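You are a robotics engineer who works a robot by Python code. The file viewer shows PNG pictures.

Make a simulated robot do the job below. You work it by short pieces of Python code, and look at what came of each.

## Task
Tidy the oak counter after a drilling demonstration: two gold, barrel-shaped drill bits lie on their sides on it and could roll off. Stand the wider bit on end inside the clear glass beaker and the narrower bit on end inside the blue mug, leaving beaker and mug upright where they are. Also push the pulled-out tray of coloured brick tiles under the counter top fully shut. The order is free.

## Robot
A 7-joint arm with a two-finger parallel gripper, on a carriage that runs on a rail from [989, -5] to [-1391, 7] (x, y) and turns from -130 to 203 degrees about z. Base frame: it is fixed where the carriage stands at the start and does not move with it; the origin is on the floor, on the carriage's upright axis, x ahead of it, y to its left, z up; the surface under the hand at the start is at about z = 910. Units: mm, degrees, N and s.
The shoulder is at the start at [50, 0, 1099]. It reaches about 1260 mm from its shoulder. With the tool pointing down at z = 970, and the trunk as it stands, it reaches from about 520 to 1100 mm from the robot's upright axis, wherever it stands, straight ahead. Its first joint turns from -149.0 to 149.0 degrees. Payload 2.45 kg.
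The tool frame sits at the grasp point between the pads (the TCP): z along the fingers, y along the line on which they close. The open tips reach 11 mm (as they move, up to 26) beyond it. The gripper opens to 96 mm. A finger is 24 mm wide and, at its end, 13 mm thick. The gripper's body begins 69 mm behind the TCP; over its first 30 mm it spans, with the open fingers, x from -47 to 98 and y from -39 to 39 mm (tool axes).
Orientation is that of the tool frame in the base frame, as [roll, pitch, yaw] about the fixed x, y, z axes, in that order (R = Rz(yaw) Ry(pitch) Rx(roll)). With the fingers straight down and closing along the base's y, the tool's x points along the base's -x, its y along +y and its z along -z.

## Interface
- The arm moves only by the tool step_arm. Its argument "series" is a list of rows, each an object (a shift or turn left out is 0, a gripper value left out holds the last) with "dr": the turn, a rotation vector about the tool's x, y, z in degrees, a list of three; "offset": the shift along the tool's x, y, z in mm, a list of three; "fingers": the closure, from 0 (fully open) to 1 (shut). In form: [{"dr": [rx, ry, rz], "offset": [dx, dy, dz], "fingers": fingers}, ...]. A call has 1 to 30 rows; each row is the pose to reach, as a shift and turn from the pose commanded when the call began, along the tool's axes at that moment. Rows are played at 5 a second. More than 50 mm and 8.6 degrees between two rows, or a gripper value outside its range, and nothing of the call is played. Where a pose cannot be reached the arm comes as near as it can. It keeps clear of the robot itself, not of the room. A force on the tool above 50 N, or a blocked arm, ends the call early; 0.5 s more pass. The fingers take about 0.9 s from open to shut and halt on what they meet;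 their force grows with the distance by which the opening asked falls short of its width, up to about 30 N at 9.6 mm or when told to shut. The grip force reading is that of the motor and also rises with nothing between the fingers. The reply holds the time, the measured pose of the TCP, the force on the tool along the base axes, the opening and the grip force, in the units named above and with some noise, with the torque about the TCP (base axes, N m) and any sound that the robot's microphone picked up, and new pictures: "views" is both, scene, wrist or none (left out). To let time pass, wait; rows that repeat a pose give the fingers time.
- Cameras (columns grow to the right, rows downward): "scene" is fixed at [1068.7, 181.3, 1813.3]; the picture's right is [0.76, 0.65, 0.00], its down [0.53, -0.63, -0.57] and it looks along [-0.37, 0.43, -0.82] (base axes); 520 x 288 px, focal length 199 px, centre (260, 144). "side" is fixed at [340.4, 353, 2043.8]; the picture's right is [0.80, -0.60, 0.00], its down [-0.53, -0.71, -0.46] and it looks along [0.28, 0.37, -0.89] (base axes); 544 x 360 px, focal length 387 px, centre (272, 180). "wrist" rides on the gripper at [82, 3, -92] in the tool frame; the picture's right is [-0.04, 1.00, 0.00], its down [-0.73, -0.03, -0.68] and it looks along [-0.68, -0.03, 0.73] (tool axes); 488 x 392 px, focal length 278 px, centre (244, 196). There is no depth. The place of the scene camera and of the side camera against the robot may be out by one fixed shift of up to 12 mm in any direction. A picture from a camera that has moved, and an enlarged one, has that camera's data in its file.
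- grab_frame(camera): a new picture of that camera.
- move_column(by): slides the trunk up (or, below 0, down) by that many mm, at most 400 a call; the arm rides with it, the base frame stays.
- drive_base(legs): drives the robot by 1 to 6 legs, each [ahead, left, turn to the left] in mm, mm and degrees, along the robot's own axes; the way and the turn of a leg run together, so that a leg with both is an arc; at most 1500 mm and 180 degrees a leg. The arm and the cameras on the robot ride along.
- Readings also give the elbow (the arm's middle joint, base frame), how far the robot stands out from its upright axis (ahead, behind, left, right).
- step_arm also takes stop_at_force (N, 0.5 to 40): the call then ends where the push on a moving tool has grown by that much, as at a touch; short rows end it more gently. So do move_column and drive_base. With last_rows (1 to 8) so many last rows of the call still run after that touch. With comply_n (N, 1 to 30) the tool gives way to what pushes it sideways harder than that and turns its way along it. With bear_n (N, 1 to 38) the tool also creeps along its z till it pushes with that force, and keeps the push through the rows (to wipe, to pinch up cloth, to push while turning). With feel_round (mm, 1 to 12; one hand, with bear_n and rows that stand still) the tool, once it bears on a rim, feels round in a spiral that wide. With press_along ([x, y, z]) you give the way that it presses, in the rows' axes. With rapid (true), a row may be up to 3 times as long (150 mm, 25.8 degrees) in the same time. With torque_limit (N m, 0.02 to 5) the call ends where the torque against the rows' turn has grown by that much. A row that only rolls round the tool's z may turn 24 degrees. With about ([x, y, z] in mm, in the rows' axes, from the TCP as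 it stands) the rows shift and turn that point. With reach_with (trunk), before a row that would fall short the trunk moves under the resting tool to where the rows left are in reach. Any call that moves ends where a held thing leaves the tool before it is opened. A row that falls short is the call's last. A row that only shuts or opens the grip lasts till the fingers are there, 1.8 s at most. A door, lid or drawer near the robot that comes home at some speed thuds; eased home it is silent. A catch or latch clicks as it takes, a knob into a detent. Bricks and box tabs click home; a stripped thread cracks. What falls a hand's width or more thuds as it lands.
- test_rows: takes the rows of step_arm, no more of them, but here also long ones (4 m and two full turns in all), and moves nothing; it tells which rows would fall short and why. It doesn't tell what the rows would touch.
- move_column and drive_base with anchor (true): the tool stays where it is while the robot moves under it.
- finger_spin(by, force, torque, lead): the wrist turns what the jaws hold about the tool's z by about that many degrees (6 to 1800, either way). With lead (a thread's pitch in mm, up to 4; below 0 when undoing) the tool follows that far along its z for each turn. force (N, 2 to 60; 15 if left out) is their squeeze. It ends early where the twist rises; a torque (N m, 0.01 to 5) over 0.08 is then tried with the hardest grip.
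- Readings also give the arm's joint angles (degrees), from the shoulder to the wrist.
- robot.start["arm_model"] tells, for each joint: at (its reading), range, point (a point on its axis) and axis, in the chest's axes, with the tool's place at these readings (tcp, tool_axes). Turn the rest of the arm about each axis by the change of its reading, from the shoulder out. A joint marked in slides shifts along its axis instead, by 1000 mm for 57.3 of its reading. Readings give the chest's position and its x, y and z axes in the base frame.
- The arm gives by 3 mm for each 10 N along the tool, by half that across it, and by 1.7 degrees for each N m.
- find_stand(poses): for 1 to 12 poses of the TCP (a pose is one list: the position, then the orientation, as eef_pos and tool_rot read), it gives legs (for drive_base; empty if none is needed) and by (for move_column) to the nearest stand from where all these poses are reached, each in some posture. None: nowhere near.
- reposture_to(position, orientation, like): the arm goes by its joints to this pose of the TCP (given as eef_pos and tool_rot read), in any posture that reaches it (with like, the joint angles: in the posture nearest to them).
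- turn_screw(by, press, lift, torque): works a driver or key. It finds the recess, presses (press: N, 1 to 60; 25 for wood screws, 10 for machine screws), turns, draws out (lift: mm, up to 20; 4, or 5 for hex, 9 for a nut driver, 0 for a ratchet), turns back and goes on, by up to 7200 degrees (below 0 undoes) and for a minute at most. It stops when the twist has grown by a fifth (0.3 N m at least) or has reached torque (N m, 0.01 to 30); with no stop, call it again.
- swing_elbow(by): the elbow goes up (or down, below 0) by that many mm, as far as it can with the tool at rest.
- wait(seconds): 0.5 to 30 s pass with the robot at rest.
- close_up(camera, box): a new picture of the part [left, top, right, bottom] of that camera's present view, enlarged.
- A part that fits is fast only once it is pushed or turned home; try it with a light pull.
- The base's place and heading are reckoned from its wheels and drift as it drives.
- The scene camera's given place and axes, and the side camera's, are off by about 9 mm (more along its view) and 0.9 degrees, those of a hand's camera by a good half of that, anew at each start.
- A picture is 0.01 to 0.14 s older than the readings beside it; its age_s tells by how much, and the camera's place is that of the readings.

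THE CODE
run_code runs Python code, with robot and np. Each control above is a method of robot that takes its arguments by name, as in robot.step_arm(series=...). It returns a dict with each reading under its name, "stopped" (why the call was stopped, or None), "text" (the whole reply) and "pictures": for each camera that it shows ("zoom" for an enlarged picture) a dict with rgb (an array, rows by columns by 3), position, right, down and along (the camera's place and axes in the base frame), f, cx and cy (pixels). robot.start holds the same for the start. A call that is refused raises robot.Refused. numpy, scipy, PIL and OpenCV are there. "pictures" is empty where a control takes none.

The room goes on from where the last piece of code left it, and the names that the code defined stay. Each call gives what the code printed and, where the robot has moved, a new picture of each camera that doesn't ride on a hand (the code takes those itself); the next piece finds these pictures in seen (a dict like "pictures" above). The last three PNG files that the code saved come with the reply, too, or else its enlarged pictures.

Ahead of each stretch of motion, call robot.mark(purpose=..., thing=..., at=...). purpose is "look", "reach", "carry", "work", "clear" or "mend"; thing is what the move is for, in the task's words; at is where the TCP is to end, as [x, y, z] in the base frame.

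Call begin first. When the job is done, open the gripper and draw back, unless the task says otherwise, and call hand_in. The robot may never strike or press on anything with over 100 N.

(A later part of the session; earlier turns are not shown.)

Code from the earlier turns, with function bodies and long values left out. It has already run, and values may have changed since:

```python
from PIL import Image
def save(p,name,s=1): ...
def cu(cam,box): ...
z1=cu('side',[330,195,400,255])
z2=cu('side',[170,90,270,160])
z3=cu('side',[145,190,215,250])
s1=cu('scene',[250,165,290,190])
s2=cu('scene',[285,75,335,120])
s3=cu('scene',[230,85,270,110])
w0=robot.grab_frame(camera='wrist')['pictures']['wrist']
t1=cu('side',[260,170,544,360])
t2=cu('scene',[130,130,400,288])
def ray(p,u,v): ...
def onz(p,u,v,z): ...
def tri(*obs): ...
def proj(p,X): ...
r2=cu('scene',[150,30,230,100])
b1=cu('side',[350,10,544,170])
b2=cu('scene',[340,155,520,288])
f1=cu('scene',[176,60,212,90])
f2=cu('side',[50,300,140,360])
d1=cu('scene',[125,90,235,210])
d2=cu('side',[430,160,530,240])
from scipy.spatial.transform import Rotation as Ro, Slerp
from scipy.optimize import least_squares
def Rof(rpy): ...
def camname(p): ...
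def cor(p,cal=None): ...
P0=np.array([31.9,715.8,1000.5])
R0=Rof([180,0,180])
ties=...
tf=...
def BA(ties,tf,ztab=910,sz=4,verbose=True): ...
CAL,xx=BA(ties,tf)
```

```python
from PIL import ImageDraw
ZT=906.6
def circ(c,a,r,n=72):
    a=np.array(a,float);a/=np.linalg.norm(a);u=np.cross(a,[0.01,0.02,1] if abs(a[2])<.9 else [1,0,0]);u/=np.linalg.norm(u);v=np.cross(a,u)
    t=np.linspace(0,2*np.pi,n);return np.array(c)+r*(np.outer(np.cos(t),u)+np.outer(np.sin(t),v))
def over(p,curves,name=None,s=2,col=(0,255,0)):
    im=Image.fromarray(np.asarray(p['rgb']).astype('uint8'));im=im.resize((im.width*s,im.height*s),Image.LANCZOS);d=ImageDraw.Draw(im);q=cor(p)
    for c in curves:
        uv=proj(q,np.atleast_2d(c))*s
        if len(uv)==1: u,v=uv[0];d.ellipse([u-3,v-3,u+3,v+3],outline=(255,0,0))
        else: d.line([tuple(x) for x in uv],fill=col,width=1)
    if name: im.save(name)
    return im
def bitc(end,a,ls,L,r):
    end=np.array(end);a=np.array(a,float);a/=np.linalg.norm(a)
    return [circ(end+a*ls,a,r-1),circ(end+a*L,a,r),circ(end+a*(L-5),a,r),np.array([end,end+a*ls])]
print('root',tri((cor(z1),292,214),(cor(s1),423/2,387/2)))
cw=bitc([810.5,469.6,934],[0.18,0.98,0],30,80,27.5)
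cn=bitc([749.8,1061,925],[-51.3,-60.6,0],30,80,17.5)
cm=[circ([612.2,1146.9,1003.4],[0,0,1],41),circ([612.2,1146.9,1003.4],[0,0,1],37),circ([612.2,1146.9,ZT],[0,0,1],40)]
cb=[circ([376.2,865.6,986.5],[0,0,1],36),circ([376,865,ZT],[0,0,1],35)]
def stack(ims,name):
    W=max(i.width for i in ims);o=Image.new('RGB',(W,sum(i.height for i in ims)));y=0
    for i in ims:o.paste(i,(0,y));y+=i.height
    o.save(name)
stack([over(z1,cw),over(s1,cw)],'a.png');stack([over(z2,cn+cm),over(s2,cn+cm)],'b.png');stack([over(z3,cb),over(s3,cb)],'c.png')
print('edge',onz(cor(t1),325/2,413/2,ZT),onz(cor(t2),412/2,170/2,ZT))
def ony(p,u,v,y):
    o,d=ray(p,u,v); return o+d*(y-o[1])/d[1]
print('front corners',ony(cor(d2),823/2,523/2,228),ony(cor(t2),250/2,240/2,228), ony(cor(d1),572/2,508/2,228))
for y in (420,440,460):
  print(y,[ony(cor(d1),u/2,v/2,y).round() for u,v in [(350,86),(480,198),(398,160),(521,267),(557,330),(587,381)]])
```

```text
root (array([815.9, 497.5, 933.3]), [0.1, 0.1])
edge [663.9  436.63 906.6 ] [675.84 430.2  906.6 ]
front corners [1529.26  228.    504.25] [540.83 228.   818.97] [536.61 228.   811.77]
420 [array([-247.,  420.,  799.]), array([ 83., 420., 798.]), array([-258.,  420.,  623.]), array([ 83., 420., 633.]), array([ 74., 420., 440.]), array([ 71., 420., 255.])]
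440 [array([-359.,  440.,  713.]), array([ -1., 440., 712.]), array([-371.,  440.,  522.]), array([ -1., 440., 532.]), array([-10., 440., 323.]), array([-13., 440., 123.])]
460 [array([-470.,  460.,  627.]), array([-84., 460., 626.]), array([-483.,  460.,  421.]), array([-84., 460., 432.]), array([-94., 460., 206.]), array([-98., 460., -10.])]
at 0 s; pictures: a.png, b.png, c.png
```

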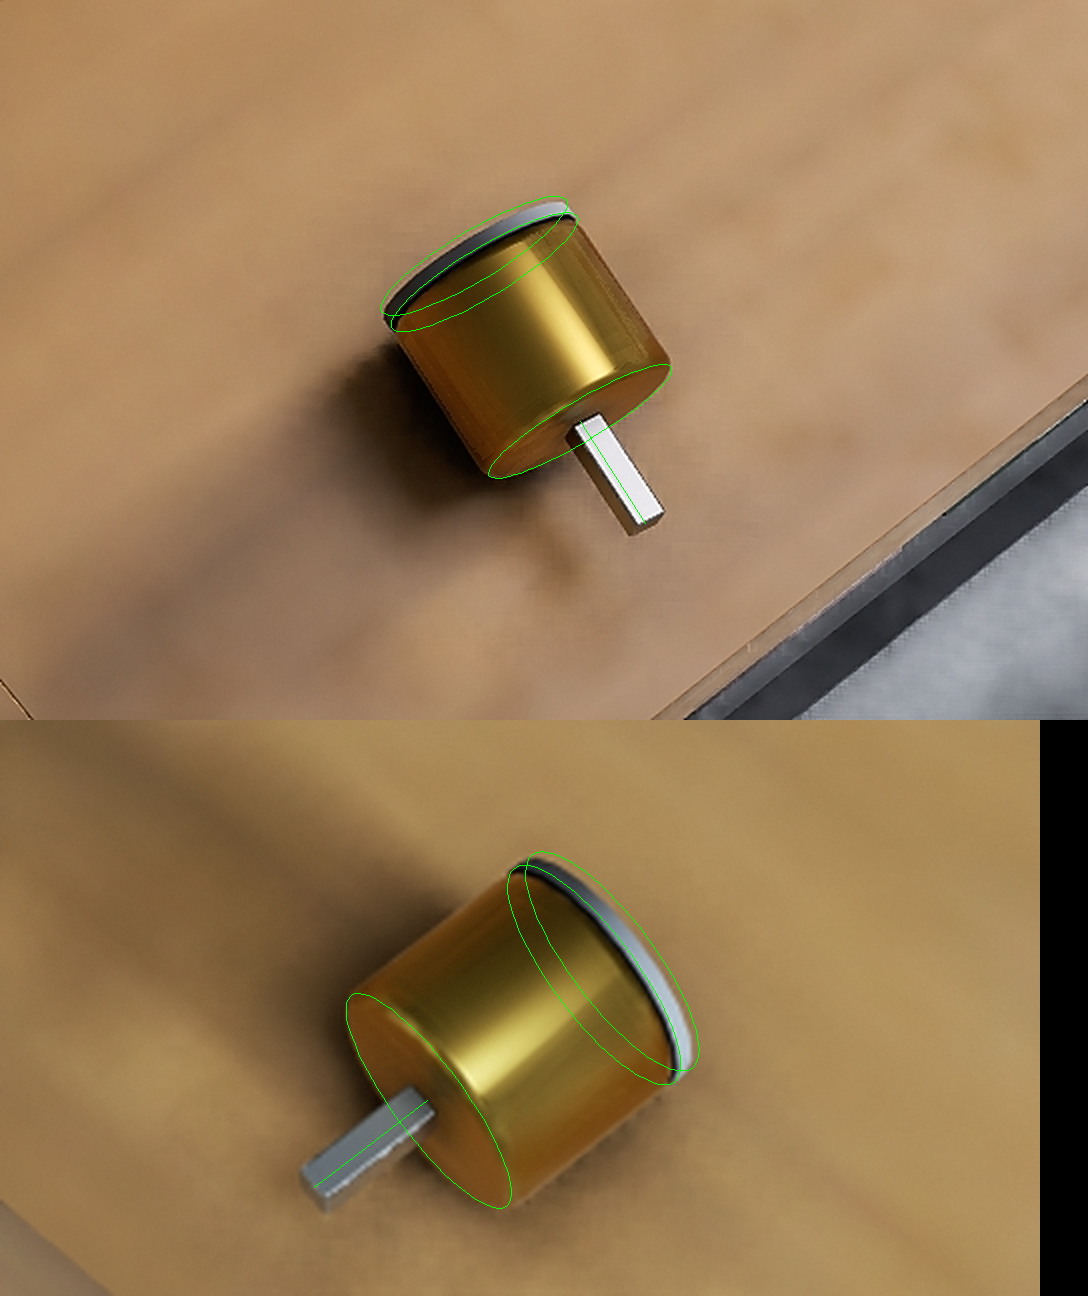

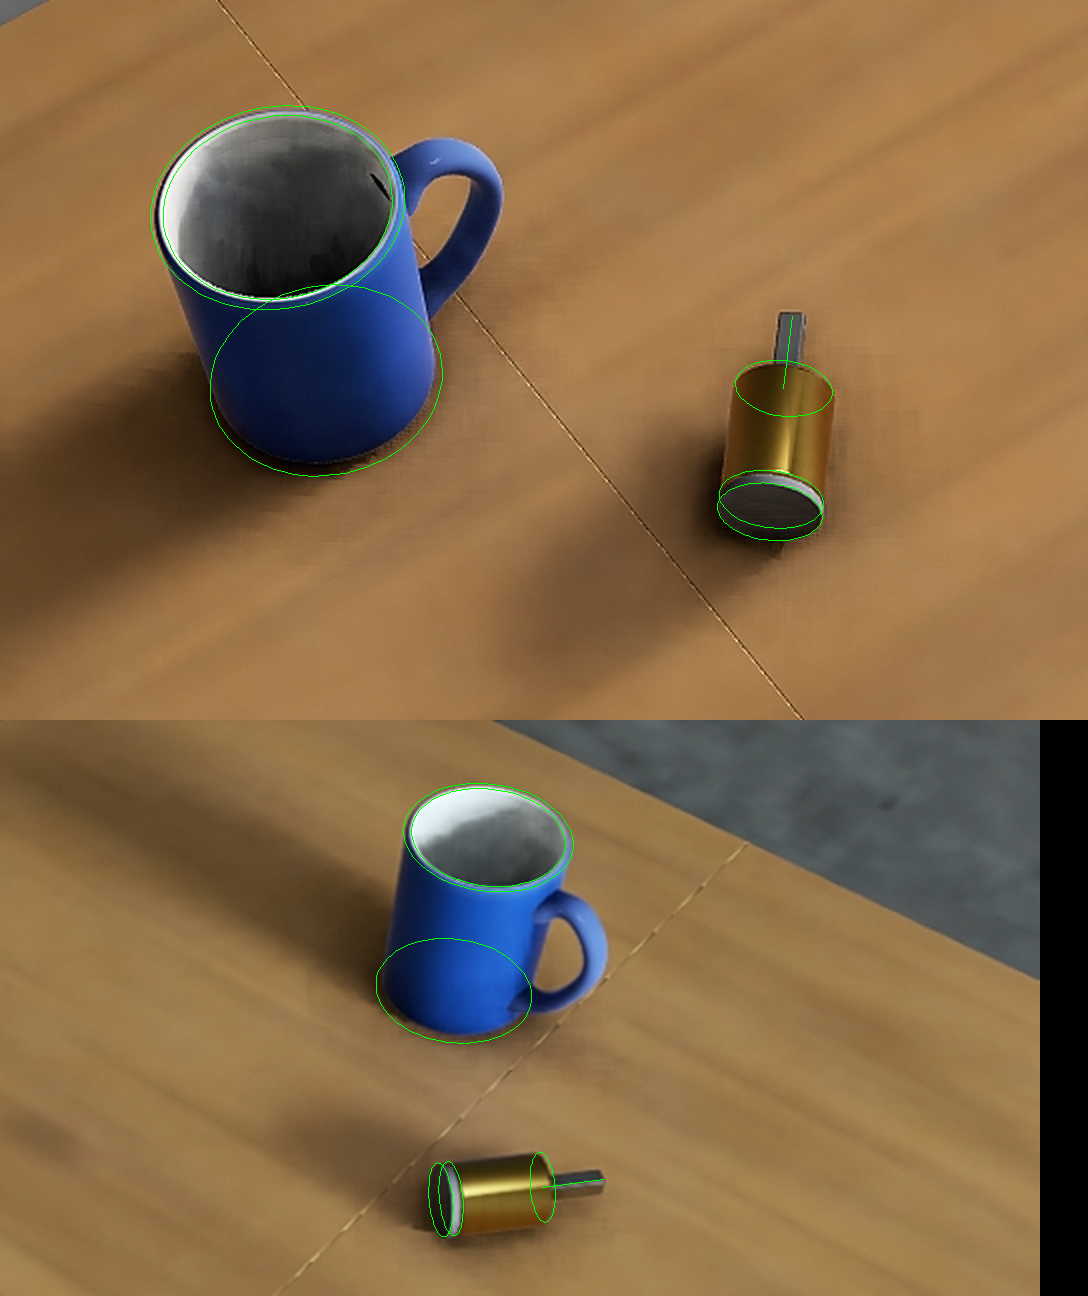

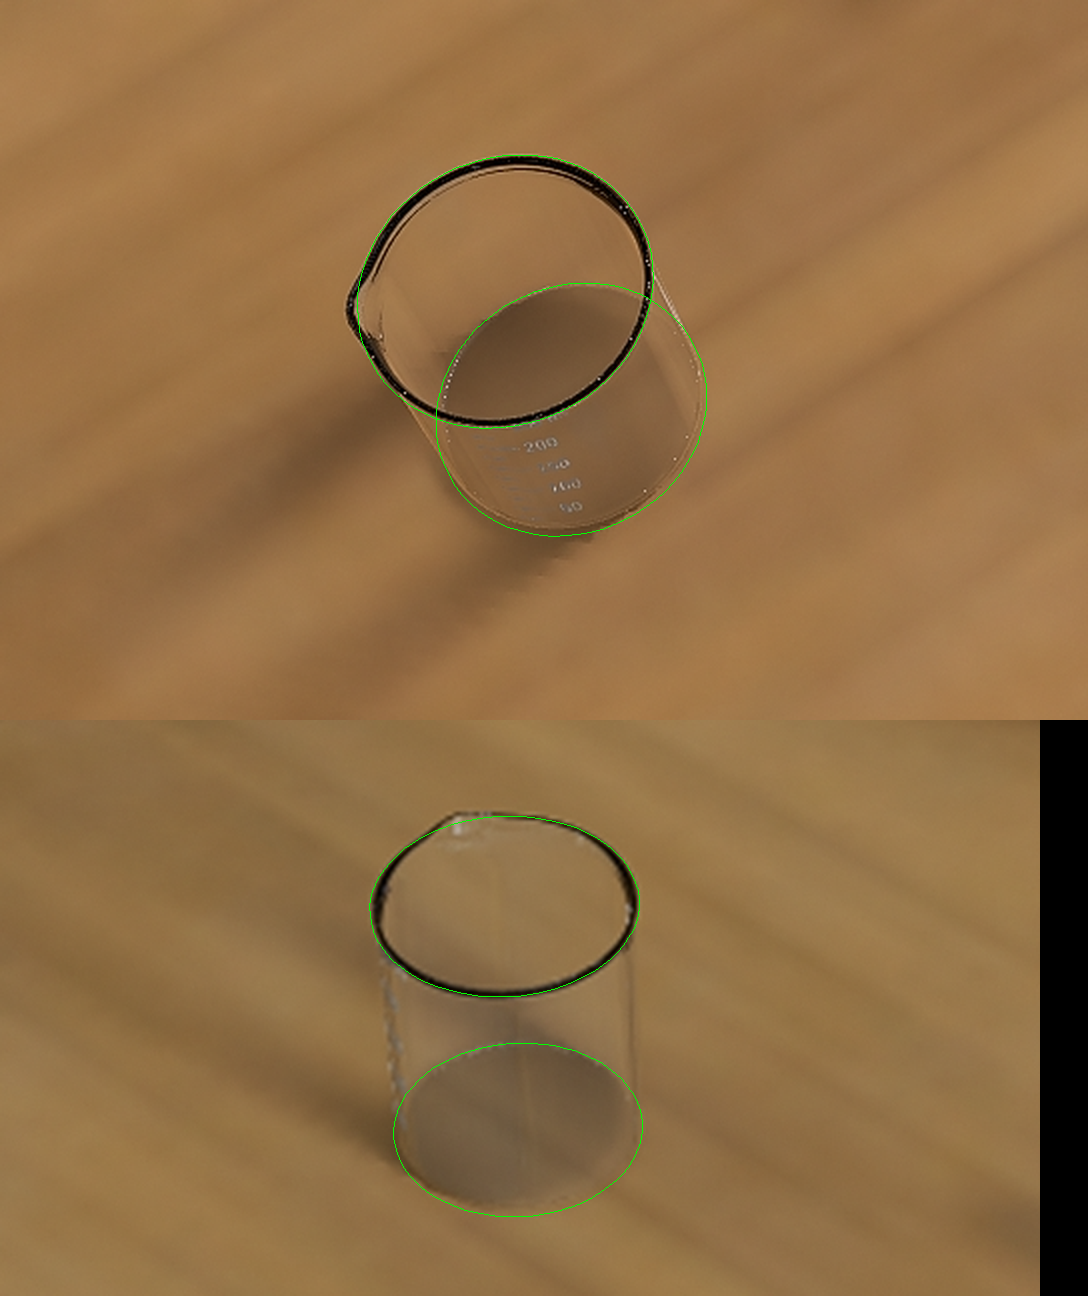

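```python
h1=cu('side',[365,265,475,345]); h2=cu('scene',[185,180,305,288]); h3=cu('scene',[185,140,245,205])
save(h1,'a.png',2);save(h2,'b.png',2);save(h3,'c.png',2)
```

```text
at 0 s; pictures: a.png, b.png, c.png
```

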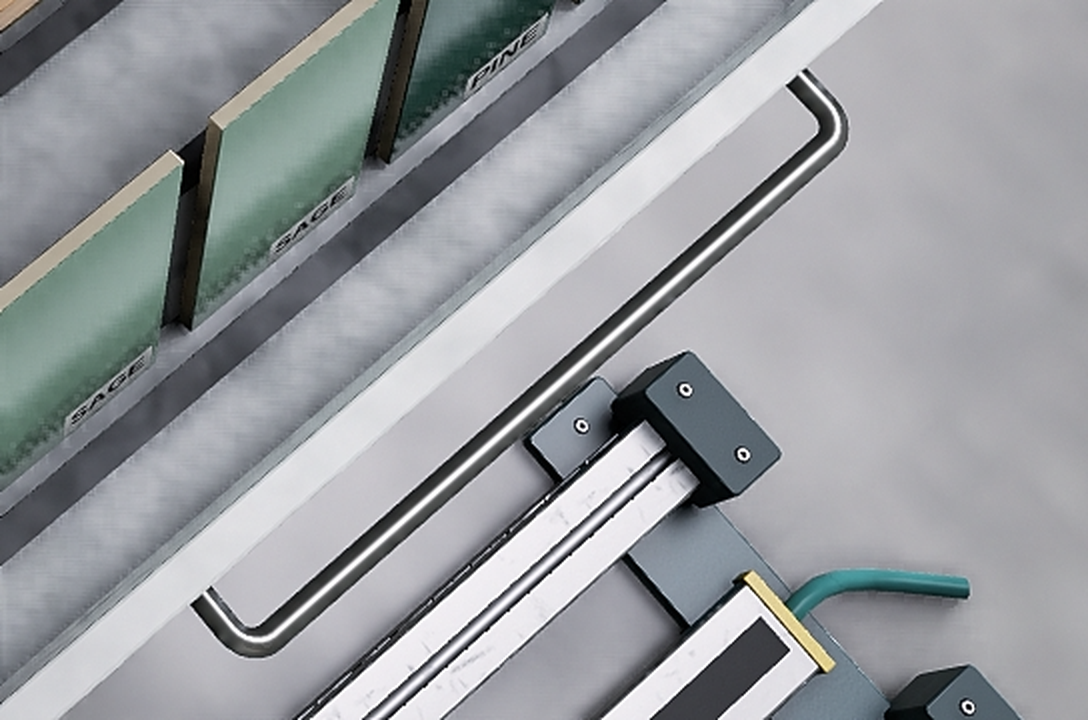

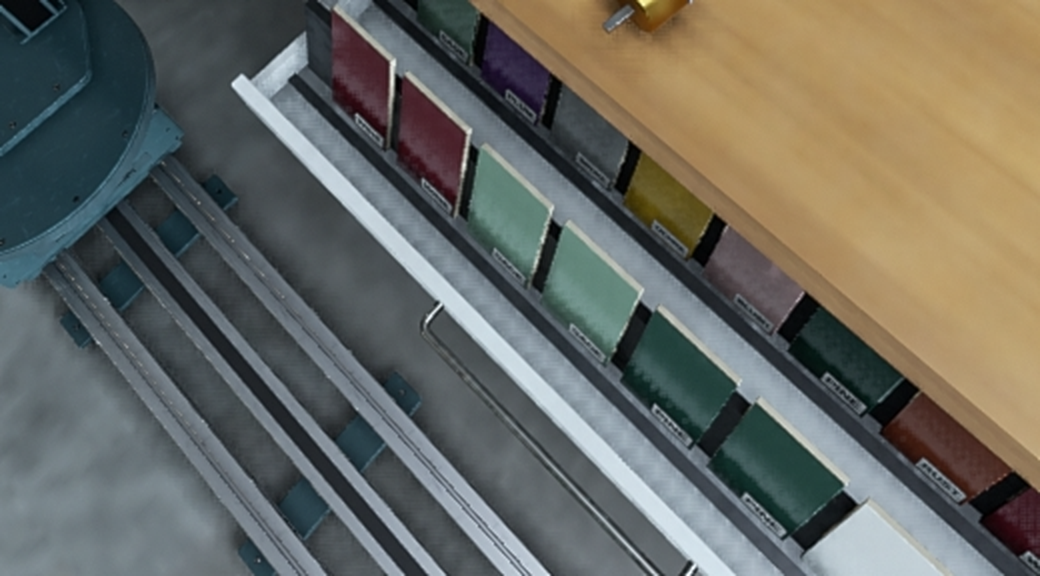

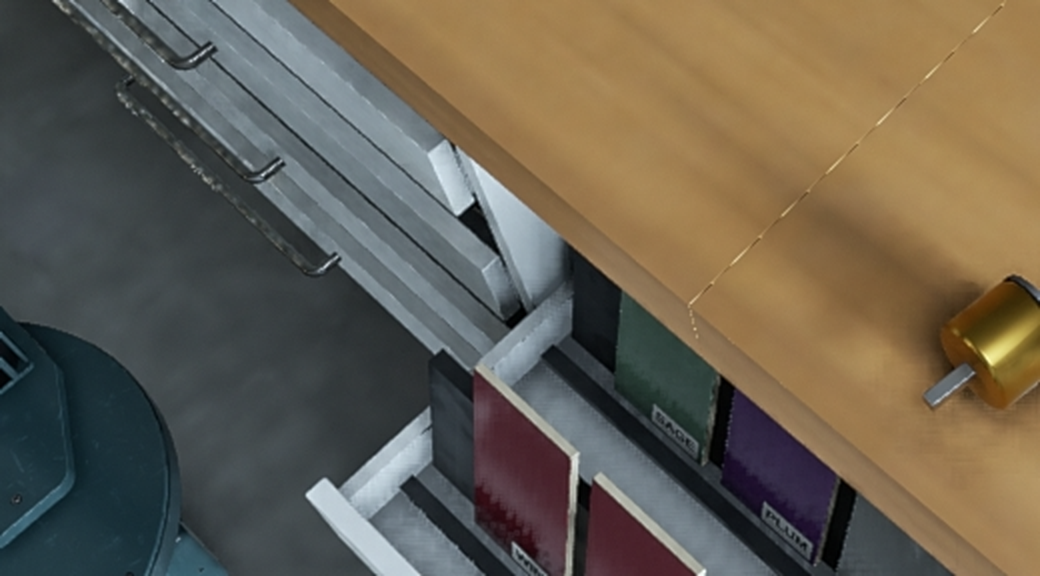

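```python
print('handle corner',tri((cor(h1),252/2,643/2),(cor(h2),426/2,325/2)))
def plane(p,a,b):
    o,d=ray(cor(p),a[0]/2,a[1]/2);o,e=ray(cor(p),b[0]/2,b[1]/2);n=np.cross(d,e);n/=np.linalg.norm(n);return n,n@o
def linex(p1,p2,x): return np.linalg.solve(np.array([p1[0],p2[0],[1,0,0]]),[p1[1],p2[1],x]).round(1)
pa=plane(h1,(52,719),(882,0));pb=plane(h2,(232,84),(702,570))
print('front top edge',[linex(pa,pb,x) for x in (500,950,1400)])
pa=plane(h1,(290,621),(810,165));pb=plane(h2,(440,350),(640,562))
print('bar',[linex(pa,pb,x) for x in (800,950,1100)])
print('left end',onz(cor(h3),306/2,495/2,530),'right end',onz(cor(d2),823/2,523/2,530))
print('seam',onz(cor(h3),690/2,306/2,ZT),ony(cor(h3),697/2,338/2,431))
def onx(p,u,v,x):
    o,d=ray(p,u,v); return o+d*(x-o[0])/d[0]
for x in (400,420,440): print([onx(cor(h3),u/2,v/2,x).round() for u,v in [(428,154),(457,216),(484,270),(505,318),(530,310)]])
AM=robot.start['arm_model']
def fk(q,chest=np.array([0.4,-1.3,1099.]),Rc=np.eye(3)):
    T=np.eye(4)
    for i in range(7):
        d=q[i]-AM['at'][i];a=np.array(AM['axis'][i]);a=a/np.linalg.norm(a);p=np.array(AM['point'][i]);M=np.eye(4)
        if AM['slides'][i]: M[:3,3]=a*d*1000/57.3
        else:
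            R=Ro.from_rotvec(a*np.radians(d)).as_matrix();M[:3,:3]=R;M[:3,3]=p-R@p
        T=T@M
    return chest+Rc@(T[:3,:3]@AM['tcp']+T[:3,3]),Rc@T[:3,:3]@np.array(AM['tool_axes']).T
def ik(P,R,chest,head=0):
    Rc=Rof([0,0,head]);p=Rc.T@(np.array(P)-chest);Rl=Rc.T@R
    w=p-216.6*Rl[:,2]-[50,0,0];L=np.linalg.norm(w)
    az=np.degrees(np.arctan2(w[1],w[0]));el=np.degrees(np.arcsin(w[2]/L))
    s=(L-725.4)*57.3/1000+6.92+8.29
    out=[]
    Ra=Rof([0,-el,az]);z=Ra.T@Rl[:,2]
    q6=-np.degrees(np.arccos(z[0]));q5=np.degrees(np.arctan2(z[1],-z[2]))
    for a,b in ((q5,q6),((q5+360)%360-180,-q6)):
        q=[-az,90+el,s/2,s/2,a,b,0];_,R1=fk(q);D=R1.T@Rl
        q[6]=np.degrees(np.arctan2(D[1,0],D[0,0]));out.append(np.round(q,1))
    return out
print(ik(P0,R0,np.array([0.4,-1.3,1099.])))
```

```text
handle corner (array([768.2, 208.2, 517. ]), [0.7, 0.7])
front top edge [array([500. , 239.4, 543.3]), array([950. , 234.7, 540.1]), array([1400. ,  230. ,  536.9])]
bar [array([800. , 201.8, 493.1]), array([950. , 200.2, 493.3]), array([1100. ,  198.7,  493.4])]
left end [388.6  239.88 530.  ] right end [1509.36  230.13  530.  ]
seam [663.15 434.54 906.6 ] [667.48 431.   876.67]
[array([400., 431., 796.]), array([400., 431., 710.]), array([400., 433., 625.]), array([400., 432., 545.]), array([400., 454., 526.])]
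[array([420., 423., 826.]), array([420., 424., 743.]), array([420., 425., 661.]), array([420., 425., 583.]), array([420., 445., 565.])]
[array([440., 416., 857.]), array([440., 416., 777.]), array([440., 418., 697.]), array([440., 417., 622.]), array([440., 437., 604.])]
[array([-91.5,  99.3,   7.7,   7.7,  -0. , -99.3,  91.5]), array([ -91.5,   99.3,    7.7,    7.7, -180. ,   99.3,  -88.5])]
at 0 s; pictures: none, as the robot has not moved
```

```python
from scipy.interpolate import CubicSpline, PchipInterpolator
from scipy.spatial.transform import RotationSpline
def Rt(psi,e):
    # tool z at azimuth psi, e degrees below level (90 = straight down), camera on the upper / psi side
    p,e=np.radians(psi),np.radians(e);h=np.array([np.cos(p),np.sin(p),0]);Z=np.array([0,0,1.])
    z=np.cos(e)*h-np.sin(e)*Z;x=np.sin(e)*h+np.cos(e)*Z
    return np.stack([x,np.cross(z,x),z],1)
S={'P':P0.copy(),'R':R0.copy(),'f':0.0,'last':robot.start,'pe':(180,90)}
def plan(wps,v=46,w=7.8,ramp=3,pe0=None):
    # wps: [(x,y,z,psi,e,fingers)], smooth path from the commanded pose
    pe0=pe0 or S['pe'];W=np.array([[*S['P'],*pe0,S['f']]]+[list(x) for x in wps],float)
    d=[max(np.linalg.norm(b[:3]-a[:3])/v,np.linalg.norm(b[3:5]-a[3:5])/w,1e-3) for a,b in zip(W,W[1:])]
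    t=np.r_[0,np.cumsum(d)];sp=PchipInterpolator(t,W);tt=np.linspace(0,t[-1],600);Q=sp(tt)
    s=np.r_[0,np.cumsum(np.maximum(np.linalg.norm(np.diff(Q[:,:3],axis=0),axis=1)/v,np.linalg.norm(np.diff(Q[:,3:5],axis=0),axis=1)/w)+1e-9)]
    n=1
    while True:
        k=np.arange(n);vel=np.minimum(1,np.minimum(k+1,n-k)/ramp)
        if vel.sum()>=s[-1]:break
        n+=1
    u=np.cumsum(vel)/vel.sum();Q=sp(np.interp(u*s[-1],s,tt))
    E=Ro.from_matrix(S['R']@Rt(*pe0).T).as_rotvec()
    return [(q[:3],Ro.from_rotvec(E*(1-ui)).as_matrix()@Rt(q[3],q[4]),float(np.clip(q[5],0,1)),(q[3],q[4])) for q,ui in zip(Q,u)]
def rows(pl):
    return [{'offset':(S['R'].T@(p[0]-S['P'])).tolist(),'dr':Ro.from_matrix(S['R'].T@p[1]).as_rotvec(degrees=True).tolist(),'fingers':p[2]} for p in pl]
def meas(r=None):
    r=r or S['last'];return np.array(r['eef_pos'],float),Rof(r['tool_rot'])
def go(pl,**kw):
    r=robot.step_arm(series=rows(pl),**kw);S['last']=r
    if r['stopped']: S['P'],S['R']=meas(r)
    else: S['P'],S['R']=np.array(pl[-1][0]),pl[-1][1]
    S['f']=pl[-1][2];S['pe']=pl[-1][3]
    print(r['text']);P,R=meas(r);print('err',P-S['P'],Ro.from_matrix(R@S['R'].T).as_rotvec(degrees=True));return r
def show(pl,chest=None,head=None,step=3):
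    chest=np.array(S['last']['chest position']) if chest is None else np.array(chest);head=S['last']['robot x, y, heading'][2] if head is None else head
    for i,p in enumerate(pl):
        if i%step==0 or i==len(pl)-1: print(i,p[0].round(),np.round(p[3]),round(p[2],2),ik(p[0],p[1],chest,head)[0])
pl=plan([(330,570,1010,150,82,0.3),(600,300,960,105,62,0.7),(680,175,700,75,38,1),(695,180,512,65,28,1)],v=49,ramp=2.5)
print(len(pl));show(pl)
print(robot.test_rows(series=rows(pl))['text'])
def pose(P,R): return list(map(float,P))+Ro.from_matrix(R).as_euler('xyz',degrees=True).tolist()
print(robot.find_stand(poses=[pose([612,1147,990],Rt(72,71)),pose([742,1052,936],Rt(50,100))])['text'])
```

```text
27
0 [  50.  710. 1002.] [179.  90.] 0.02 [-89.9  99.5   7.5   7.5   0.2 -99.5  91.5]
3 [ 175.  659. 1008.] [167.  87.] 0.13 [ -78.3  100.6    6.4    6.4    2.8 -100.5   91.6]
6 [ 301.  589. 1010.] [154.  83.] 0.27 [ -64.6  101.1    5.5    5.5    7.  -100.9   92.4]
9 [ 416.  501. 1006.] [138.  78.] 0.41 [ -49.7  100.8    4.9    4.9   12.4 -100.3   93.7]
12 [517. 400. 990.] [122.  71.] 0.54 [-34.   98.9   4.5   4.5  19.1 -97.9  94.6]
15 [604. 294. 957.] [104.  61.] 0.71 [-18.4  94.5   4.4   4.4  28.7 -91.6  96.3]
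18 [652. 215. 849.] [88. 49.] 0.9 [ -7.1  81.9   4.2   4.2  41.1 -77.7  91.8]
21 [678. 175. 713.] [76. 39.] 1.0 [ -1.2  67.    5.1   5.1  56.4 -64.2  80.3]
24 [693. 177. 570.] [67. 31.] 1.0 [ -0.5  53.7   7.1   7.1  75.3 -54.9  64.8]
26 [695. 180. 512.] [65. 28.] 1.0 [ -0.7  49.3   8.1   8.1  82.5 -53.3  58.3]
every row is in reach
legs: None
by: None
at 0 s; pictures: scene, side
```

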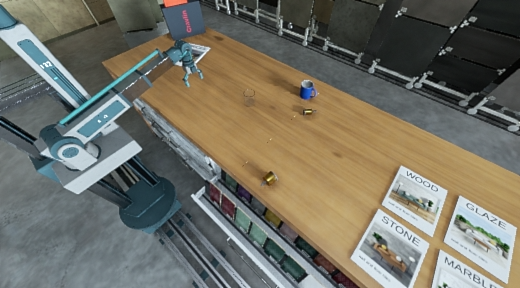

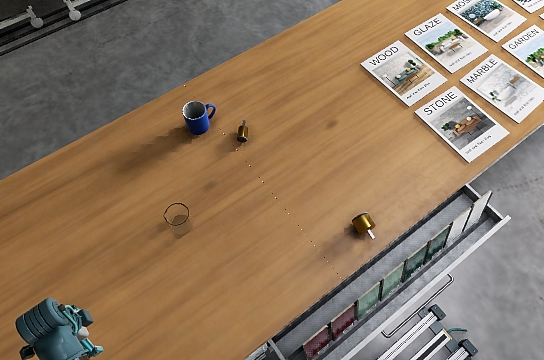

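```python
for nm,ps in [('mug71',[pose([612,1147,990],Rt(72,71))]),('mug65',[pose([612,1147,990],Rt(70,65))]),('mug55',[pose([612,1147,990],Rt(70,55))]),('mug45',[pose([612,1147,990],Rt(70,45))]),
 ('mugb108',[pose([612,1147,990],Rt(270,108))]),('mugb115',[pose([612,1147,990],Rt(270,115))]),('mugb125',[pose([612,1147,990],Rt(270,125))]),
 ('pick100',[pose([742,1052,936],Rt(50,100))]),('pick90',[pose([742,1052,936],Rt(50,90))]),('barrel90',[pose([715,1020,936],Rt(50,90))]),
 ('wide',[pose([811,472,934],Rt(79,0)),pose([376,865,990],Rt(150,90))])]:
    print(nm,robot.find_stand(poses=ps)['text'].replace('\n',' '))
pl2=pl[::2]+[pl[-1],(np.array([695,430,505.]),Rt(65,28),1.0,(65,28))]
print(robot.test_rows(series=rows(pl2))['text'])
```

```text
solution.py:74: UserWarning: Gimbal lock detected. Setting third angle to zero since it is not possible to uniquely determine all angles.
mug71 legs: None by: None
mug65 legs: None by: None
mug55 legs: [[529.8, -2.8, 0.0], [0.0, 0.0, 90.0]] by: 0.0
mug45 legs: [[450.0, -2.4, 0.0], [0.0, 0.0, 30.0]] by: 0.0
mugb108 legs: None by: None
mugb115 legs: None by: None
mugb125 legs: [[529.8, -2.8, 0.0], [0.0, 0.0, 60.0]] by: 0.0
pick100 legs: None by: None
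pick90 legs: None by: None
barrel90 legs: [[605.1, -3.2, 0.0], [0.0, 0.0, 60.0]] by: 0.0
wide legs: [[80.2, -0.4, 0.0]] by: 0.0
every row is in reach
at 0 s; pictures: scene, side
```

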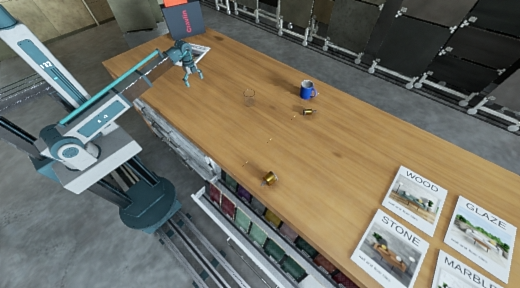

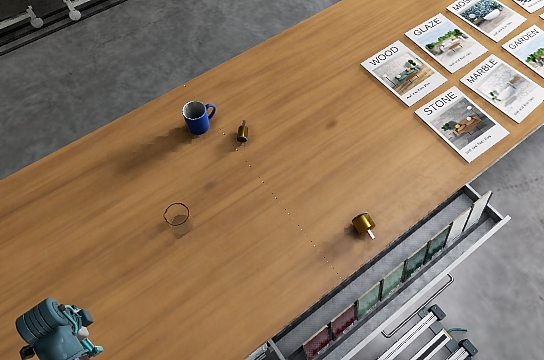

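```python
pl3=[(np.array([50,y,990.]),R0,0.0,(180,90)) for y in (900,1000,1010,1020,1030,1035,1040,1045,1050,1055,1060,1070,1080,1100)]
print(robot.test_rows(series=rows(pl3))['text'])
pl3=[(np.array([50,800,1000.]),Rt(ps,90),0.0,(180,90)) for ps in (250,330,400,420,430,435,440,442,444,446,450)]
print(robot.test_rows(series=rows(pl3))['text'])
pl3=[(np.array([50,800,1000.]),Rt(ps,90),0.0,(180,90)) for ps in (250,330,400)]+[(np.array([70,y,990.]),Rt(72,71),0.0,(180,90)) for y in (1000,1070,1080,1090,1100,1110,1120,1130)]
print(robot.test_rows(series=rows(pl3))['text'])
pl3=[(np.array([50,800,1000.]),Rt(ps,90),0.0,(180,90)) for ps in (250,330,400)]+[(np.array([120,y,950.]),Rt(50,100),0.0,(180,90)) for y in (900,980,990,1000,1010,1020,1030)]
print(robot.test_rows(series=rows(pl3))['text'])
```

```text
would fall short: row 10, 11, 12, 13, 14 (row 10: joint 3, 4 at its end (1 is at the shoulder); short by 7.0 mm and 0.0 degrees; no clear posture reaches the last pose from here; with reach_with the robot looks for a place from which the rows are in reach)
would fall short: row 3, 4, 5, 6, 7, 8, 9, 10, 11 (row 3: joint 7 at its end (1 is at the shoulder); short by 1.0 mm and 57.0 degrees; no clear posture reaches the last pose from here; it does with the tool turned by [0.0, 30.0, 0.0] degrees about the base axes; with reach_with the robot looks for a place from which the rows are in reach)
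would fall short: row 3, 4, 5, 6, 7, 8, 9, 10, 11 (row 3: joint 7 at its end (1 is at the shoulder); short by 1.0 mm and 57.0 degrees; no clear posture reaches the last pose from here; with reach_with the robot looks for a place from which the rows are in reach)
would fall short: row 3, 4, 5, 6, 7, 8, 9, 10 (row 3: joint 7 at its end (1 is at the shoulder); short by 1.0 mm and 57.0 degrees; no clear posture reaches the last pose from here; it does with the tool turned by [30.0, 2.0, -4.0] degrees about the base axes; with reach_with the robot looks for a place from which the rows are in reach)
at 0 s; pictures: scene, side
```

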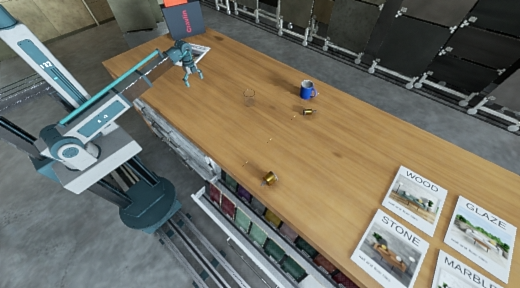

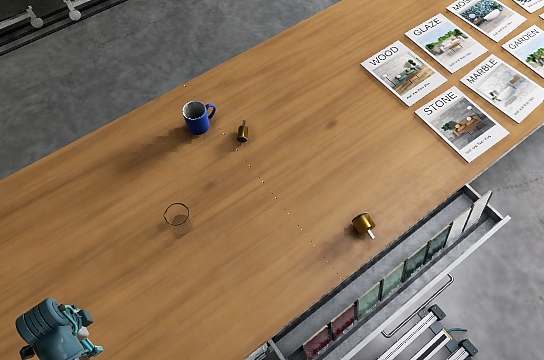

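```python
def rows(pl):
    out=[];prev=np.zeros(3)
    for p in pl:
        v=Ro.from_matrix(S['R'].T@p[1]).as_rotvec(degrees=True);n=np.linalg.norm(v)
        if n>1:
            v2=v*(n-360)/n
            if np.linalg.norm(v2-prev)<np.linalg.norm(v-prev): v=v2
        prev=v
        out.append({'offset':(S['R'].T@(p[0]-S['P'])).tolist(),'dr':v.tolist(),'fingers':p[2]})
    return out
pre=[(np.array([50,800,1000.]),Rt(ps,90),0.0,(180,90)) for ps in (250,330,400)]
pl3=[(np.array([50,800,1000.]),Rt(ps,90),0.0,(180,90)) for ps in (250,330,400,420,430,435,440,442,444,446,450)]
print(robot.test_rows(series=rows(pl3))['text'])
pl3=pre+[(np.array([70,y,990.]),Rt(72,71),0.0,(180,90)) for y in (1000,1070,1080,1090,1100,1110,1120,1130)]
print(robot.test_rows(series=rows(pl3))['text'])
pl3=pre+[(np.array([120,y,950.]),Rt(50,100),0.0,(180,90)) for y in (900,980,990,1000,1010,1020,1030)]
print(robot.test_rows(series=rows(pl3))['text'])
pl3=[(np.array([500,450,1000.]),Rt(130,60),0.0,0),(np.array([800,400,940.]),Rt(79,0),0.0,0),(np.array([811,472,934.]),Rt(79,0),0.0,0)]
print(robot.test_rows(series=rows(pl3))['text'],ik([811,472,934.],Rt(79,0),np.array([0,0,1099])))
```

```text
would fall short: row 10, 11 (row 10: joint 7 at its end (1 is at the shoulder); short by 2.0 mm and 3.0 degrees; no clear posture reaches the last pose from here; it does with the tool turned by [0.0, 30.0, 0.0] degrees about the base axes; with reach_with the robot looks for a place from which the rows are in reach)
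would fall short: row 10, 11 (row 10: joint 3, 4 at its end (1 is at the shoulder); short by 4.0 mm and 0.0 degrees; no clear posture reaches the last pose from here; with reach_with the robot looks for a place from which the rows are in reach)
would fall short: row 10 (row 10: joint 3, 4 at its end (1 is at the shoulder); short by 11.0 mm and 0.0 degrees; no clear posture reaches the last pose from here; it does with the tool turned by [30.0, 2.0, -4.0] degrees about the base axes; with reach_with the robot looks for a place from which the rows are in reach)
every row is in reach [array([-19.8,  77.8,   9.2,   9.2,  97.2, -59.9,  75.9]), array([ -19.8,   77.8,    9.2,    9.2,  -82.8,   59.9, -104.1])]
at 0 s; pictures: scene, side
```

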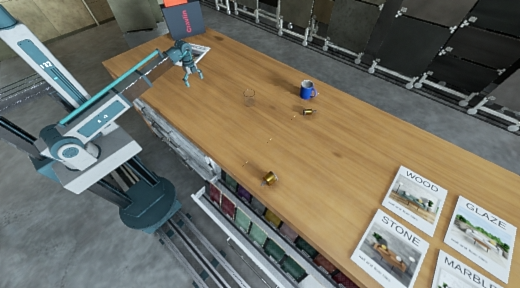

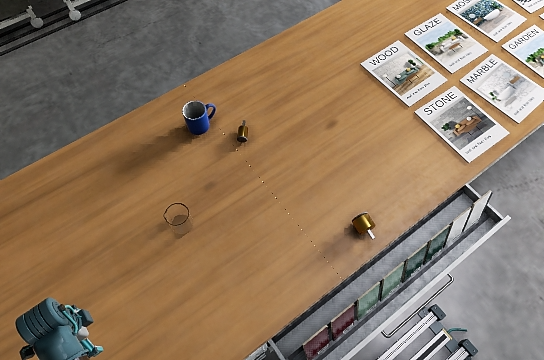

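```python
pl=plan([(330,570,1010,150,82,0.3),(600,300,960,105,62,0.7),(680,175,700,78,38,1),(700,178,508,70,26,1)],v=49,ramp=2.5)
print(len(pl),robot.test_rows(series=rows(pl))['text'])
robot.mark(purpose='reach',thing='pulled-out tray of coloured brick tiles',at=[700,178,508])
r=go(pl,views='wrist');w1=r['pictures']['wrist'];save(w1,'a.png',2)
def look(cam,X,half):
    p=robot.start['pictures'][cam];u,v=proj(cor(p),X);H,W=p['rgb'].shape[:2];hx=half*W/H
    u=np.clip(u,hx,W-hx);v=np.clip(v,half,H-half)
    return cu(cam,[float(u-hx),float(v-half),float(u+hx),float(v+half)])
g1=look('scene',S['P'],20);g2=look('side',S['P'],30);save(g1,'b.png',2);save(g2,'c.png',2);M1=meas()
```

```text
27 every row is in reach
time: 6.0
eef_pos: [701.3, 177.6, 506.0]
tool_rot: [179.5, -63.9, 70.3]
wrist_force: [0.5, -0.2, -0.4]
ft_torque: [0.01, 0.02, 0.0]
gripper_width: 0.1
grip_force: 24.6
joint angles: [0.5, 49.6, 8.3, 9.3, 80.6, -59.0, 56.7]
elbow: [555.8, -3.0, 670.9]
joints allow a turn about the tool's z of: [110.0, -230.0]
trunk travel left (down, up): [-604.0, 106.0]
robot x, y, heading: [1.8, 2.4, 0.1]
stands out: [1200.0, 1601.0, 332.0, 218.0]
chest position: [0.4, -1.3, 1099.0]
chest axes: [[1.0, 0.0, 0.0], [0.0, 1.0, 0.0], [0.0, 0.0, 1.0]]
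err [ 1.3 -0.4 -2. ] [-0.17 -0.17 -0.15]
at 6 s; pictures: scene, side, a.png, b.png, c.png
```

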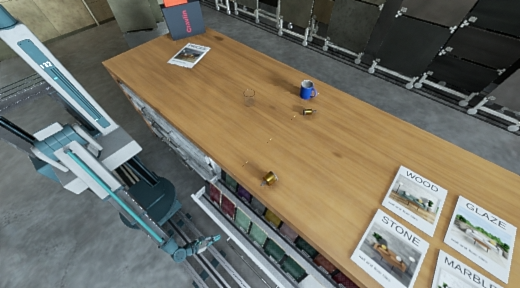

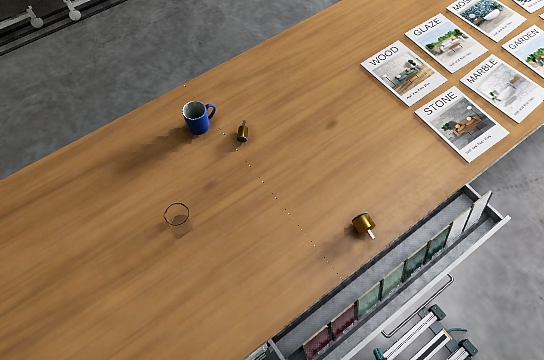

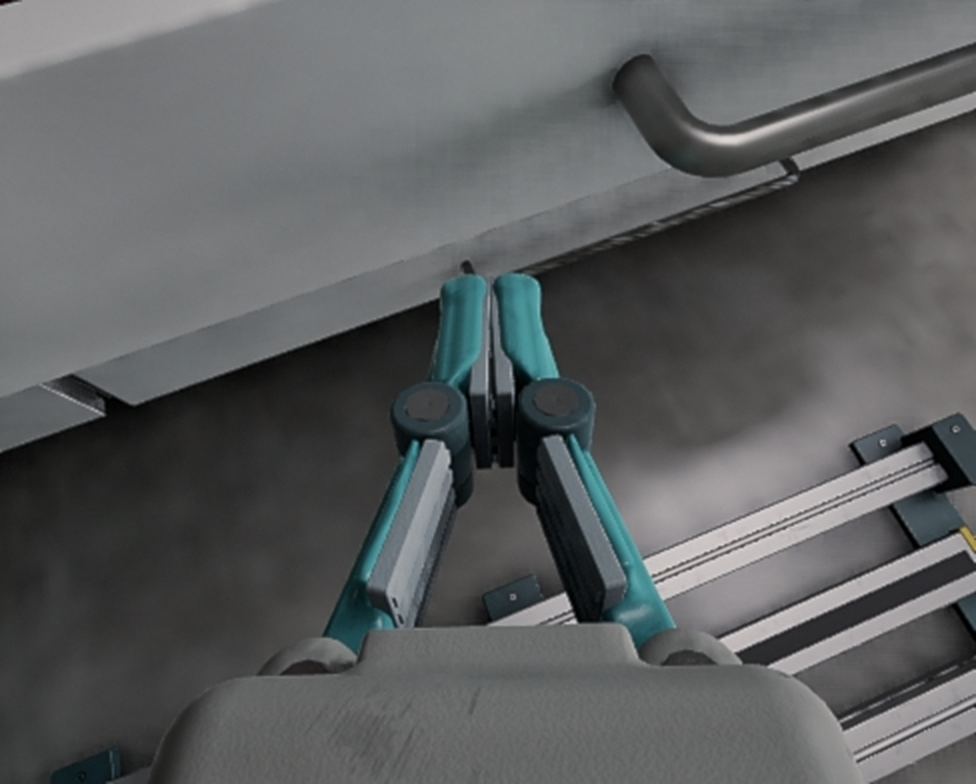

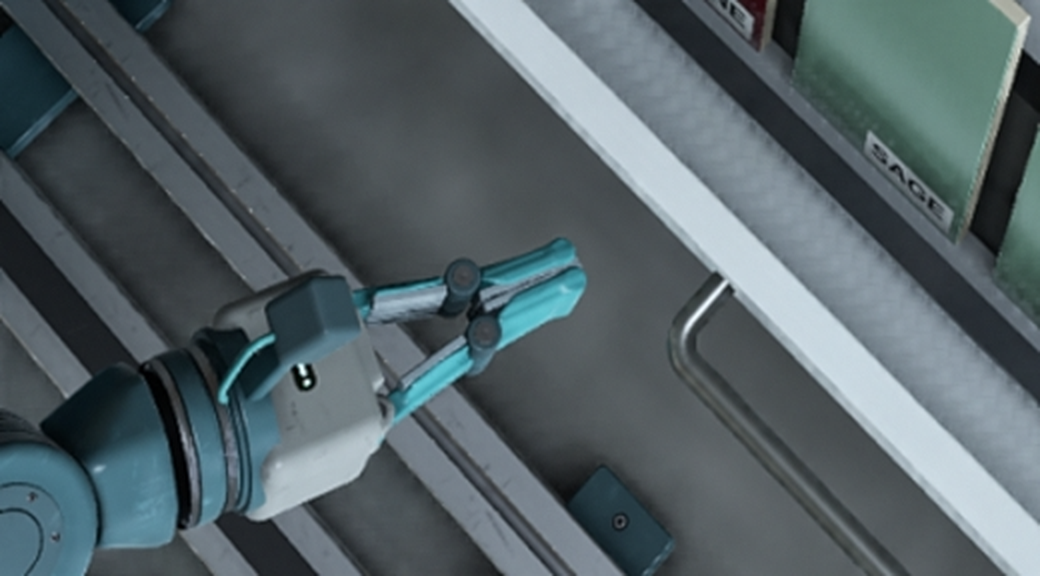

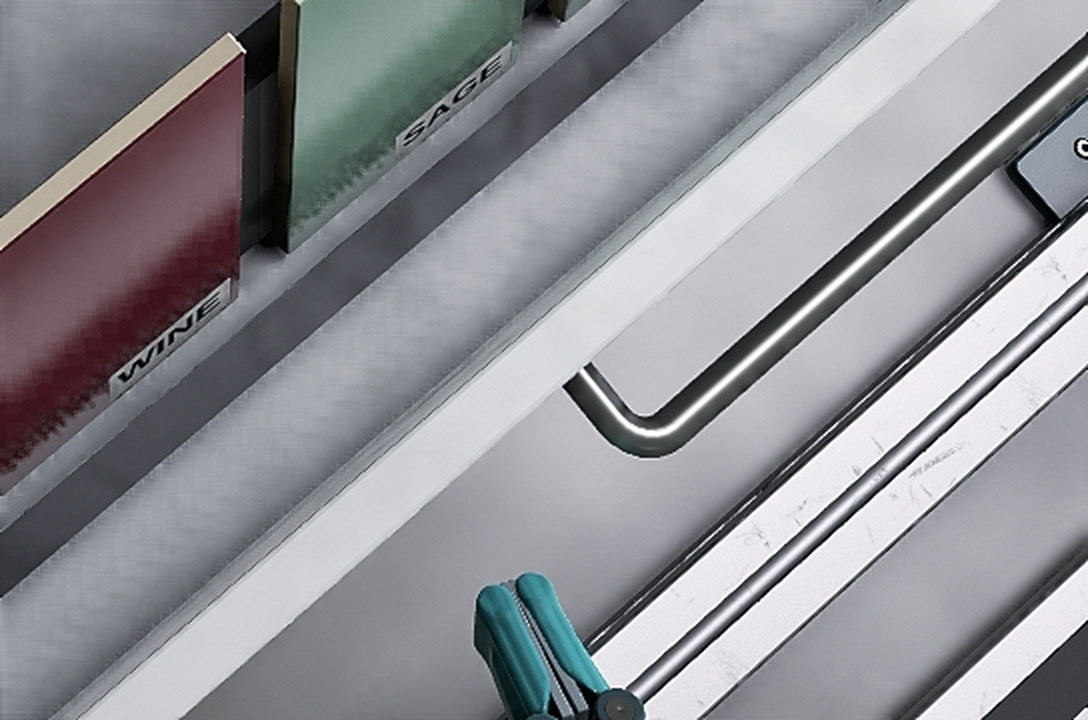

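```python
import inspect
def dzf(w): return np.sqrt(58**2-(13.2+w/2-22)**2)-np.sqrt(58**2-39.2**2)
def BA(ties,tf,ztab=908,sz=3,verbose=True):
    X0=np.array([tri(*[(cor(p),u/2,v/2) for p,u,v in o])[0] for n,o,g in ties])
    x0=np.r_[np.zeros(18),15,58,-30,11,11,60,910,4,1,X0.ravel()]
    def res(x):
        cal={'scene':x[:6],'side':x[6:12],'wrist':x[12:18]};kx,ky,kz,px,pz,wx,zt,zb,ks=x[18:27];X=x[27:].reshape(-1,3)
        r=list(x[:18]/np.array([8,8,12,.6,.6,.6]*2+[3,3,4,.35,.35,.35]))+[(px-11)/1,(pz-11)/1,(zt-ztab)/sz,(zb-4)/1.5,(ks-1)/.07]
        G={}
        for (n,o,g),Xi in zip(ties,X):
            for p,u,v in o:
                r+=list((proj(cor(p,cal),Xi)-[u/2,v/2])/(0.5 if g=='b' else 1.2))
            if g=='b': r.append((Xi[2]-zt-zb)/0.7)
            elif g=='b0': r.append((Xi[2]-zt-2)/2)
            elif isinstance(g,float): r.append((Xi[2]-zt-g)/0.7)
            elif g: G.setdefault(g,[]).append(Xi[2])
        for g in G.values(): r+=list((np.array(g)-np.mean(g))/1.0)
        for p,u,v,P,R,w,k,sx,sy in tf:
            t={'k':[sx*kx,sy*(ky-48+w/2),kz+ks*dzf(w)],'p':[sx*px,sy*w/2,pz+ks*dzf(w)],'w':[sx*wx,0,-216.6]}[k]
            r+=list((proj(cor(p,cal),P+R@t)-[u/2,v/2])/1.5)
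        return np.array(r)
    s=least_squares(res,x0);x=s.x
    if verbose:
        print('cost',s.cost,len(s.fun),len(x));print(x[:18].reshape(3,6));print(x[18:27])
        C=np.sqrt(np.diag(np.linalg.inv(s.jac.T@s.jac)))
        for (n,o,g),Xi,c in zip(ties,x[27:].reshape(-1,3),C[27:].reshape(-1,3)):
            if g!='b':print(n,Xi,c)
        print(s.fun[-2*len(tf):].round(1))
    return {'scene':x[:6],'side':x[6:12],'wrist':x[12:18]},x
ties=[t for t in ties if t[0] not in('hl','hr')]
ties=[(n,o,{'wend':27.5,'nend':17.5,'nface':17.7}.get(n,g)) for n,o,g in ties]
ties.append(('hc',[(g2,650,437),(g1,683,345),(w1,695,147)],None))
tf+=[(g1,461,274,*M1,0,'k',1,-1),(g1,484,333,*M1,0,'k',1,1),(g2,620,707,*M1,0,'k',1,1),(w1,425,405,*M1,0,'k',1,-1),(w1,558,401,*M1,0,'k',1,1),(g2,510,582,*M1,0,'p',1,1),(g1,577,259,*M1,0,'p',1,1)]
CAL,xx=BA(ties,tf)
pa=plane(h1,(52,719),(882,0));pb=plane(w1,(0,78),(255,3))
print('top',linex(pa,pb,700)); print('bottom',ony(cor(w1),400/2,258/2,237),'post',ony(cor(w1),636/2,78/2,237))
```

```text
cost 25.474292134289136 171 90
[[-0.54 -5.08 11.73  0.66 -0.79 -0.14]
 [-4.45 -3.12 -1.78 -0.34  0.18 -0.33]
 [-0.87  1.15 -6.32  0.08  0.04  0.41]]
[ 11.87  60.99 -34.84  11.61  11.22  45.1  907.16   4.01   0.93]
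wend [810.61 472.03 934.63] [0.81 1.27 1.58]
nend [ 748.15 1063.08  924.75] [1.28 1.54 1.68]
nface [ 697.04 1002.11  924.89] [1.19 1.43 1.67]
mug [ 610.36 1148.   1003.65] [1.3  2.02 2.48]
brim [375.52 866.36 986.6 ] [0.98 1.03 1.61]
bbot [375.08 865.64 908.16] [0.95 1.   1.59]
tile1 [485.58 368.94 677.  ] [1.92 1.85 5.45]
tile6 [1187.45  363.26  677.06] [2.86 2.34 5.43]
hc [769.64 209.93 518.52] [0.76 0.96 1.28]
[-0.1 -0.1  0.2  0.4 -0.5 -0.3  0.3  0.3 -0.3  0.6 -0.6  0.8 -0.2 -0.1  0.1  0.2 -0.3 -0.2 -0.3 -0.2  0.4 -0.8 -0.6  0.1  0.3  0.6  0.  -0.1 -0.5
  0.1  0.6 -0.1  0.6  0.3  1.4  0.5 -0.1 -0.8  0.1 -1.   0.5  0.  -0.2  0.7]
top [700.  240.7 560. ]
bottom [692.41 237.   479.11] post [765.94 237.   519.09]
at 6 s; pictures: none, as the robot has not moved
```

```python
print('lower tray posts',onx(cor(w1),466/2,265/2,766),onx(cor(w1),785/2,158/2,1126),onx(cor(w1),133/2,406/2,398))
def line(Ps,R=None,f=None):
    return [(np.array(p,float),S['R'] if R is None else R,S['f'] if f is None else f,S['pe']) for p in Ps]
ys=[188,200,209,217,228,243,262,284,306,328,348,364,375,382]
pl=line([(703+ (y-200)*0.005,y,min(519,508+(y-178)*0.5)) for y in ys])
robot.mark(purpose='work',thing='pulled-out tray of coloured brick tiles',at=[704,405,519])
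r=go(pl,views='wrist');w2=r['pictures']['wrist'];save(w2,'a.png',2)
save(cu('scene',[185,140,245,205]),'b.png',2)
```

```text
lower tray posts [766.   438.35 157.58] [1126.    432.77  156.39] [398.   449.17 100.46]
time: 9.4
eef_pos: [704.6, 378.2, 519.0]
tool_rot: [179.6, -63.6, 70.4]
wrist_force: [-0.4, -4.6, -1.2]
ft_torque: [-0.02, 0.01, -0.02]
gripper_width: 0.1
grip_force: 24.1
joint angles: [-18.5, 51.9, 8.9, 9.8, 89.7, -44.4, 61.2]
elbow: [564.4, 173.6, 677.1]
joints allow a turn about the tool's z of: [110.0, -230.0]
trunk travel left (down, up): [-604.0, 106.0]
robot x, y, heading: [1.8, 2.4, 0.1]
stands out: [1200.0, 1601.0, 409.0, 219.0]
chest position: [0.4, -1.4, 1099.0]
chest axes: [[1.0, 0.0, 0.0], [0.0, 1.0, 0.0001], [0.0, -0.0001, 1.0]]
err [ 0.69 -3.8   0.  ] [-0.44 -0.03  0.04]
at 9 s; pictures: scene, side, a.png, b.png
```

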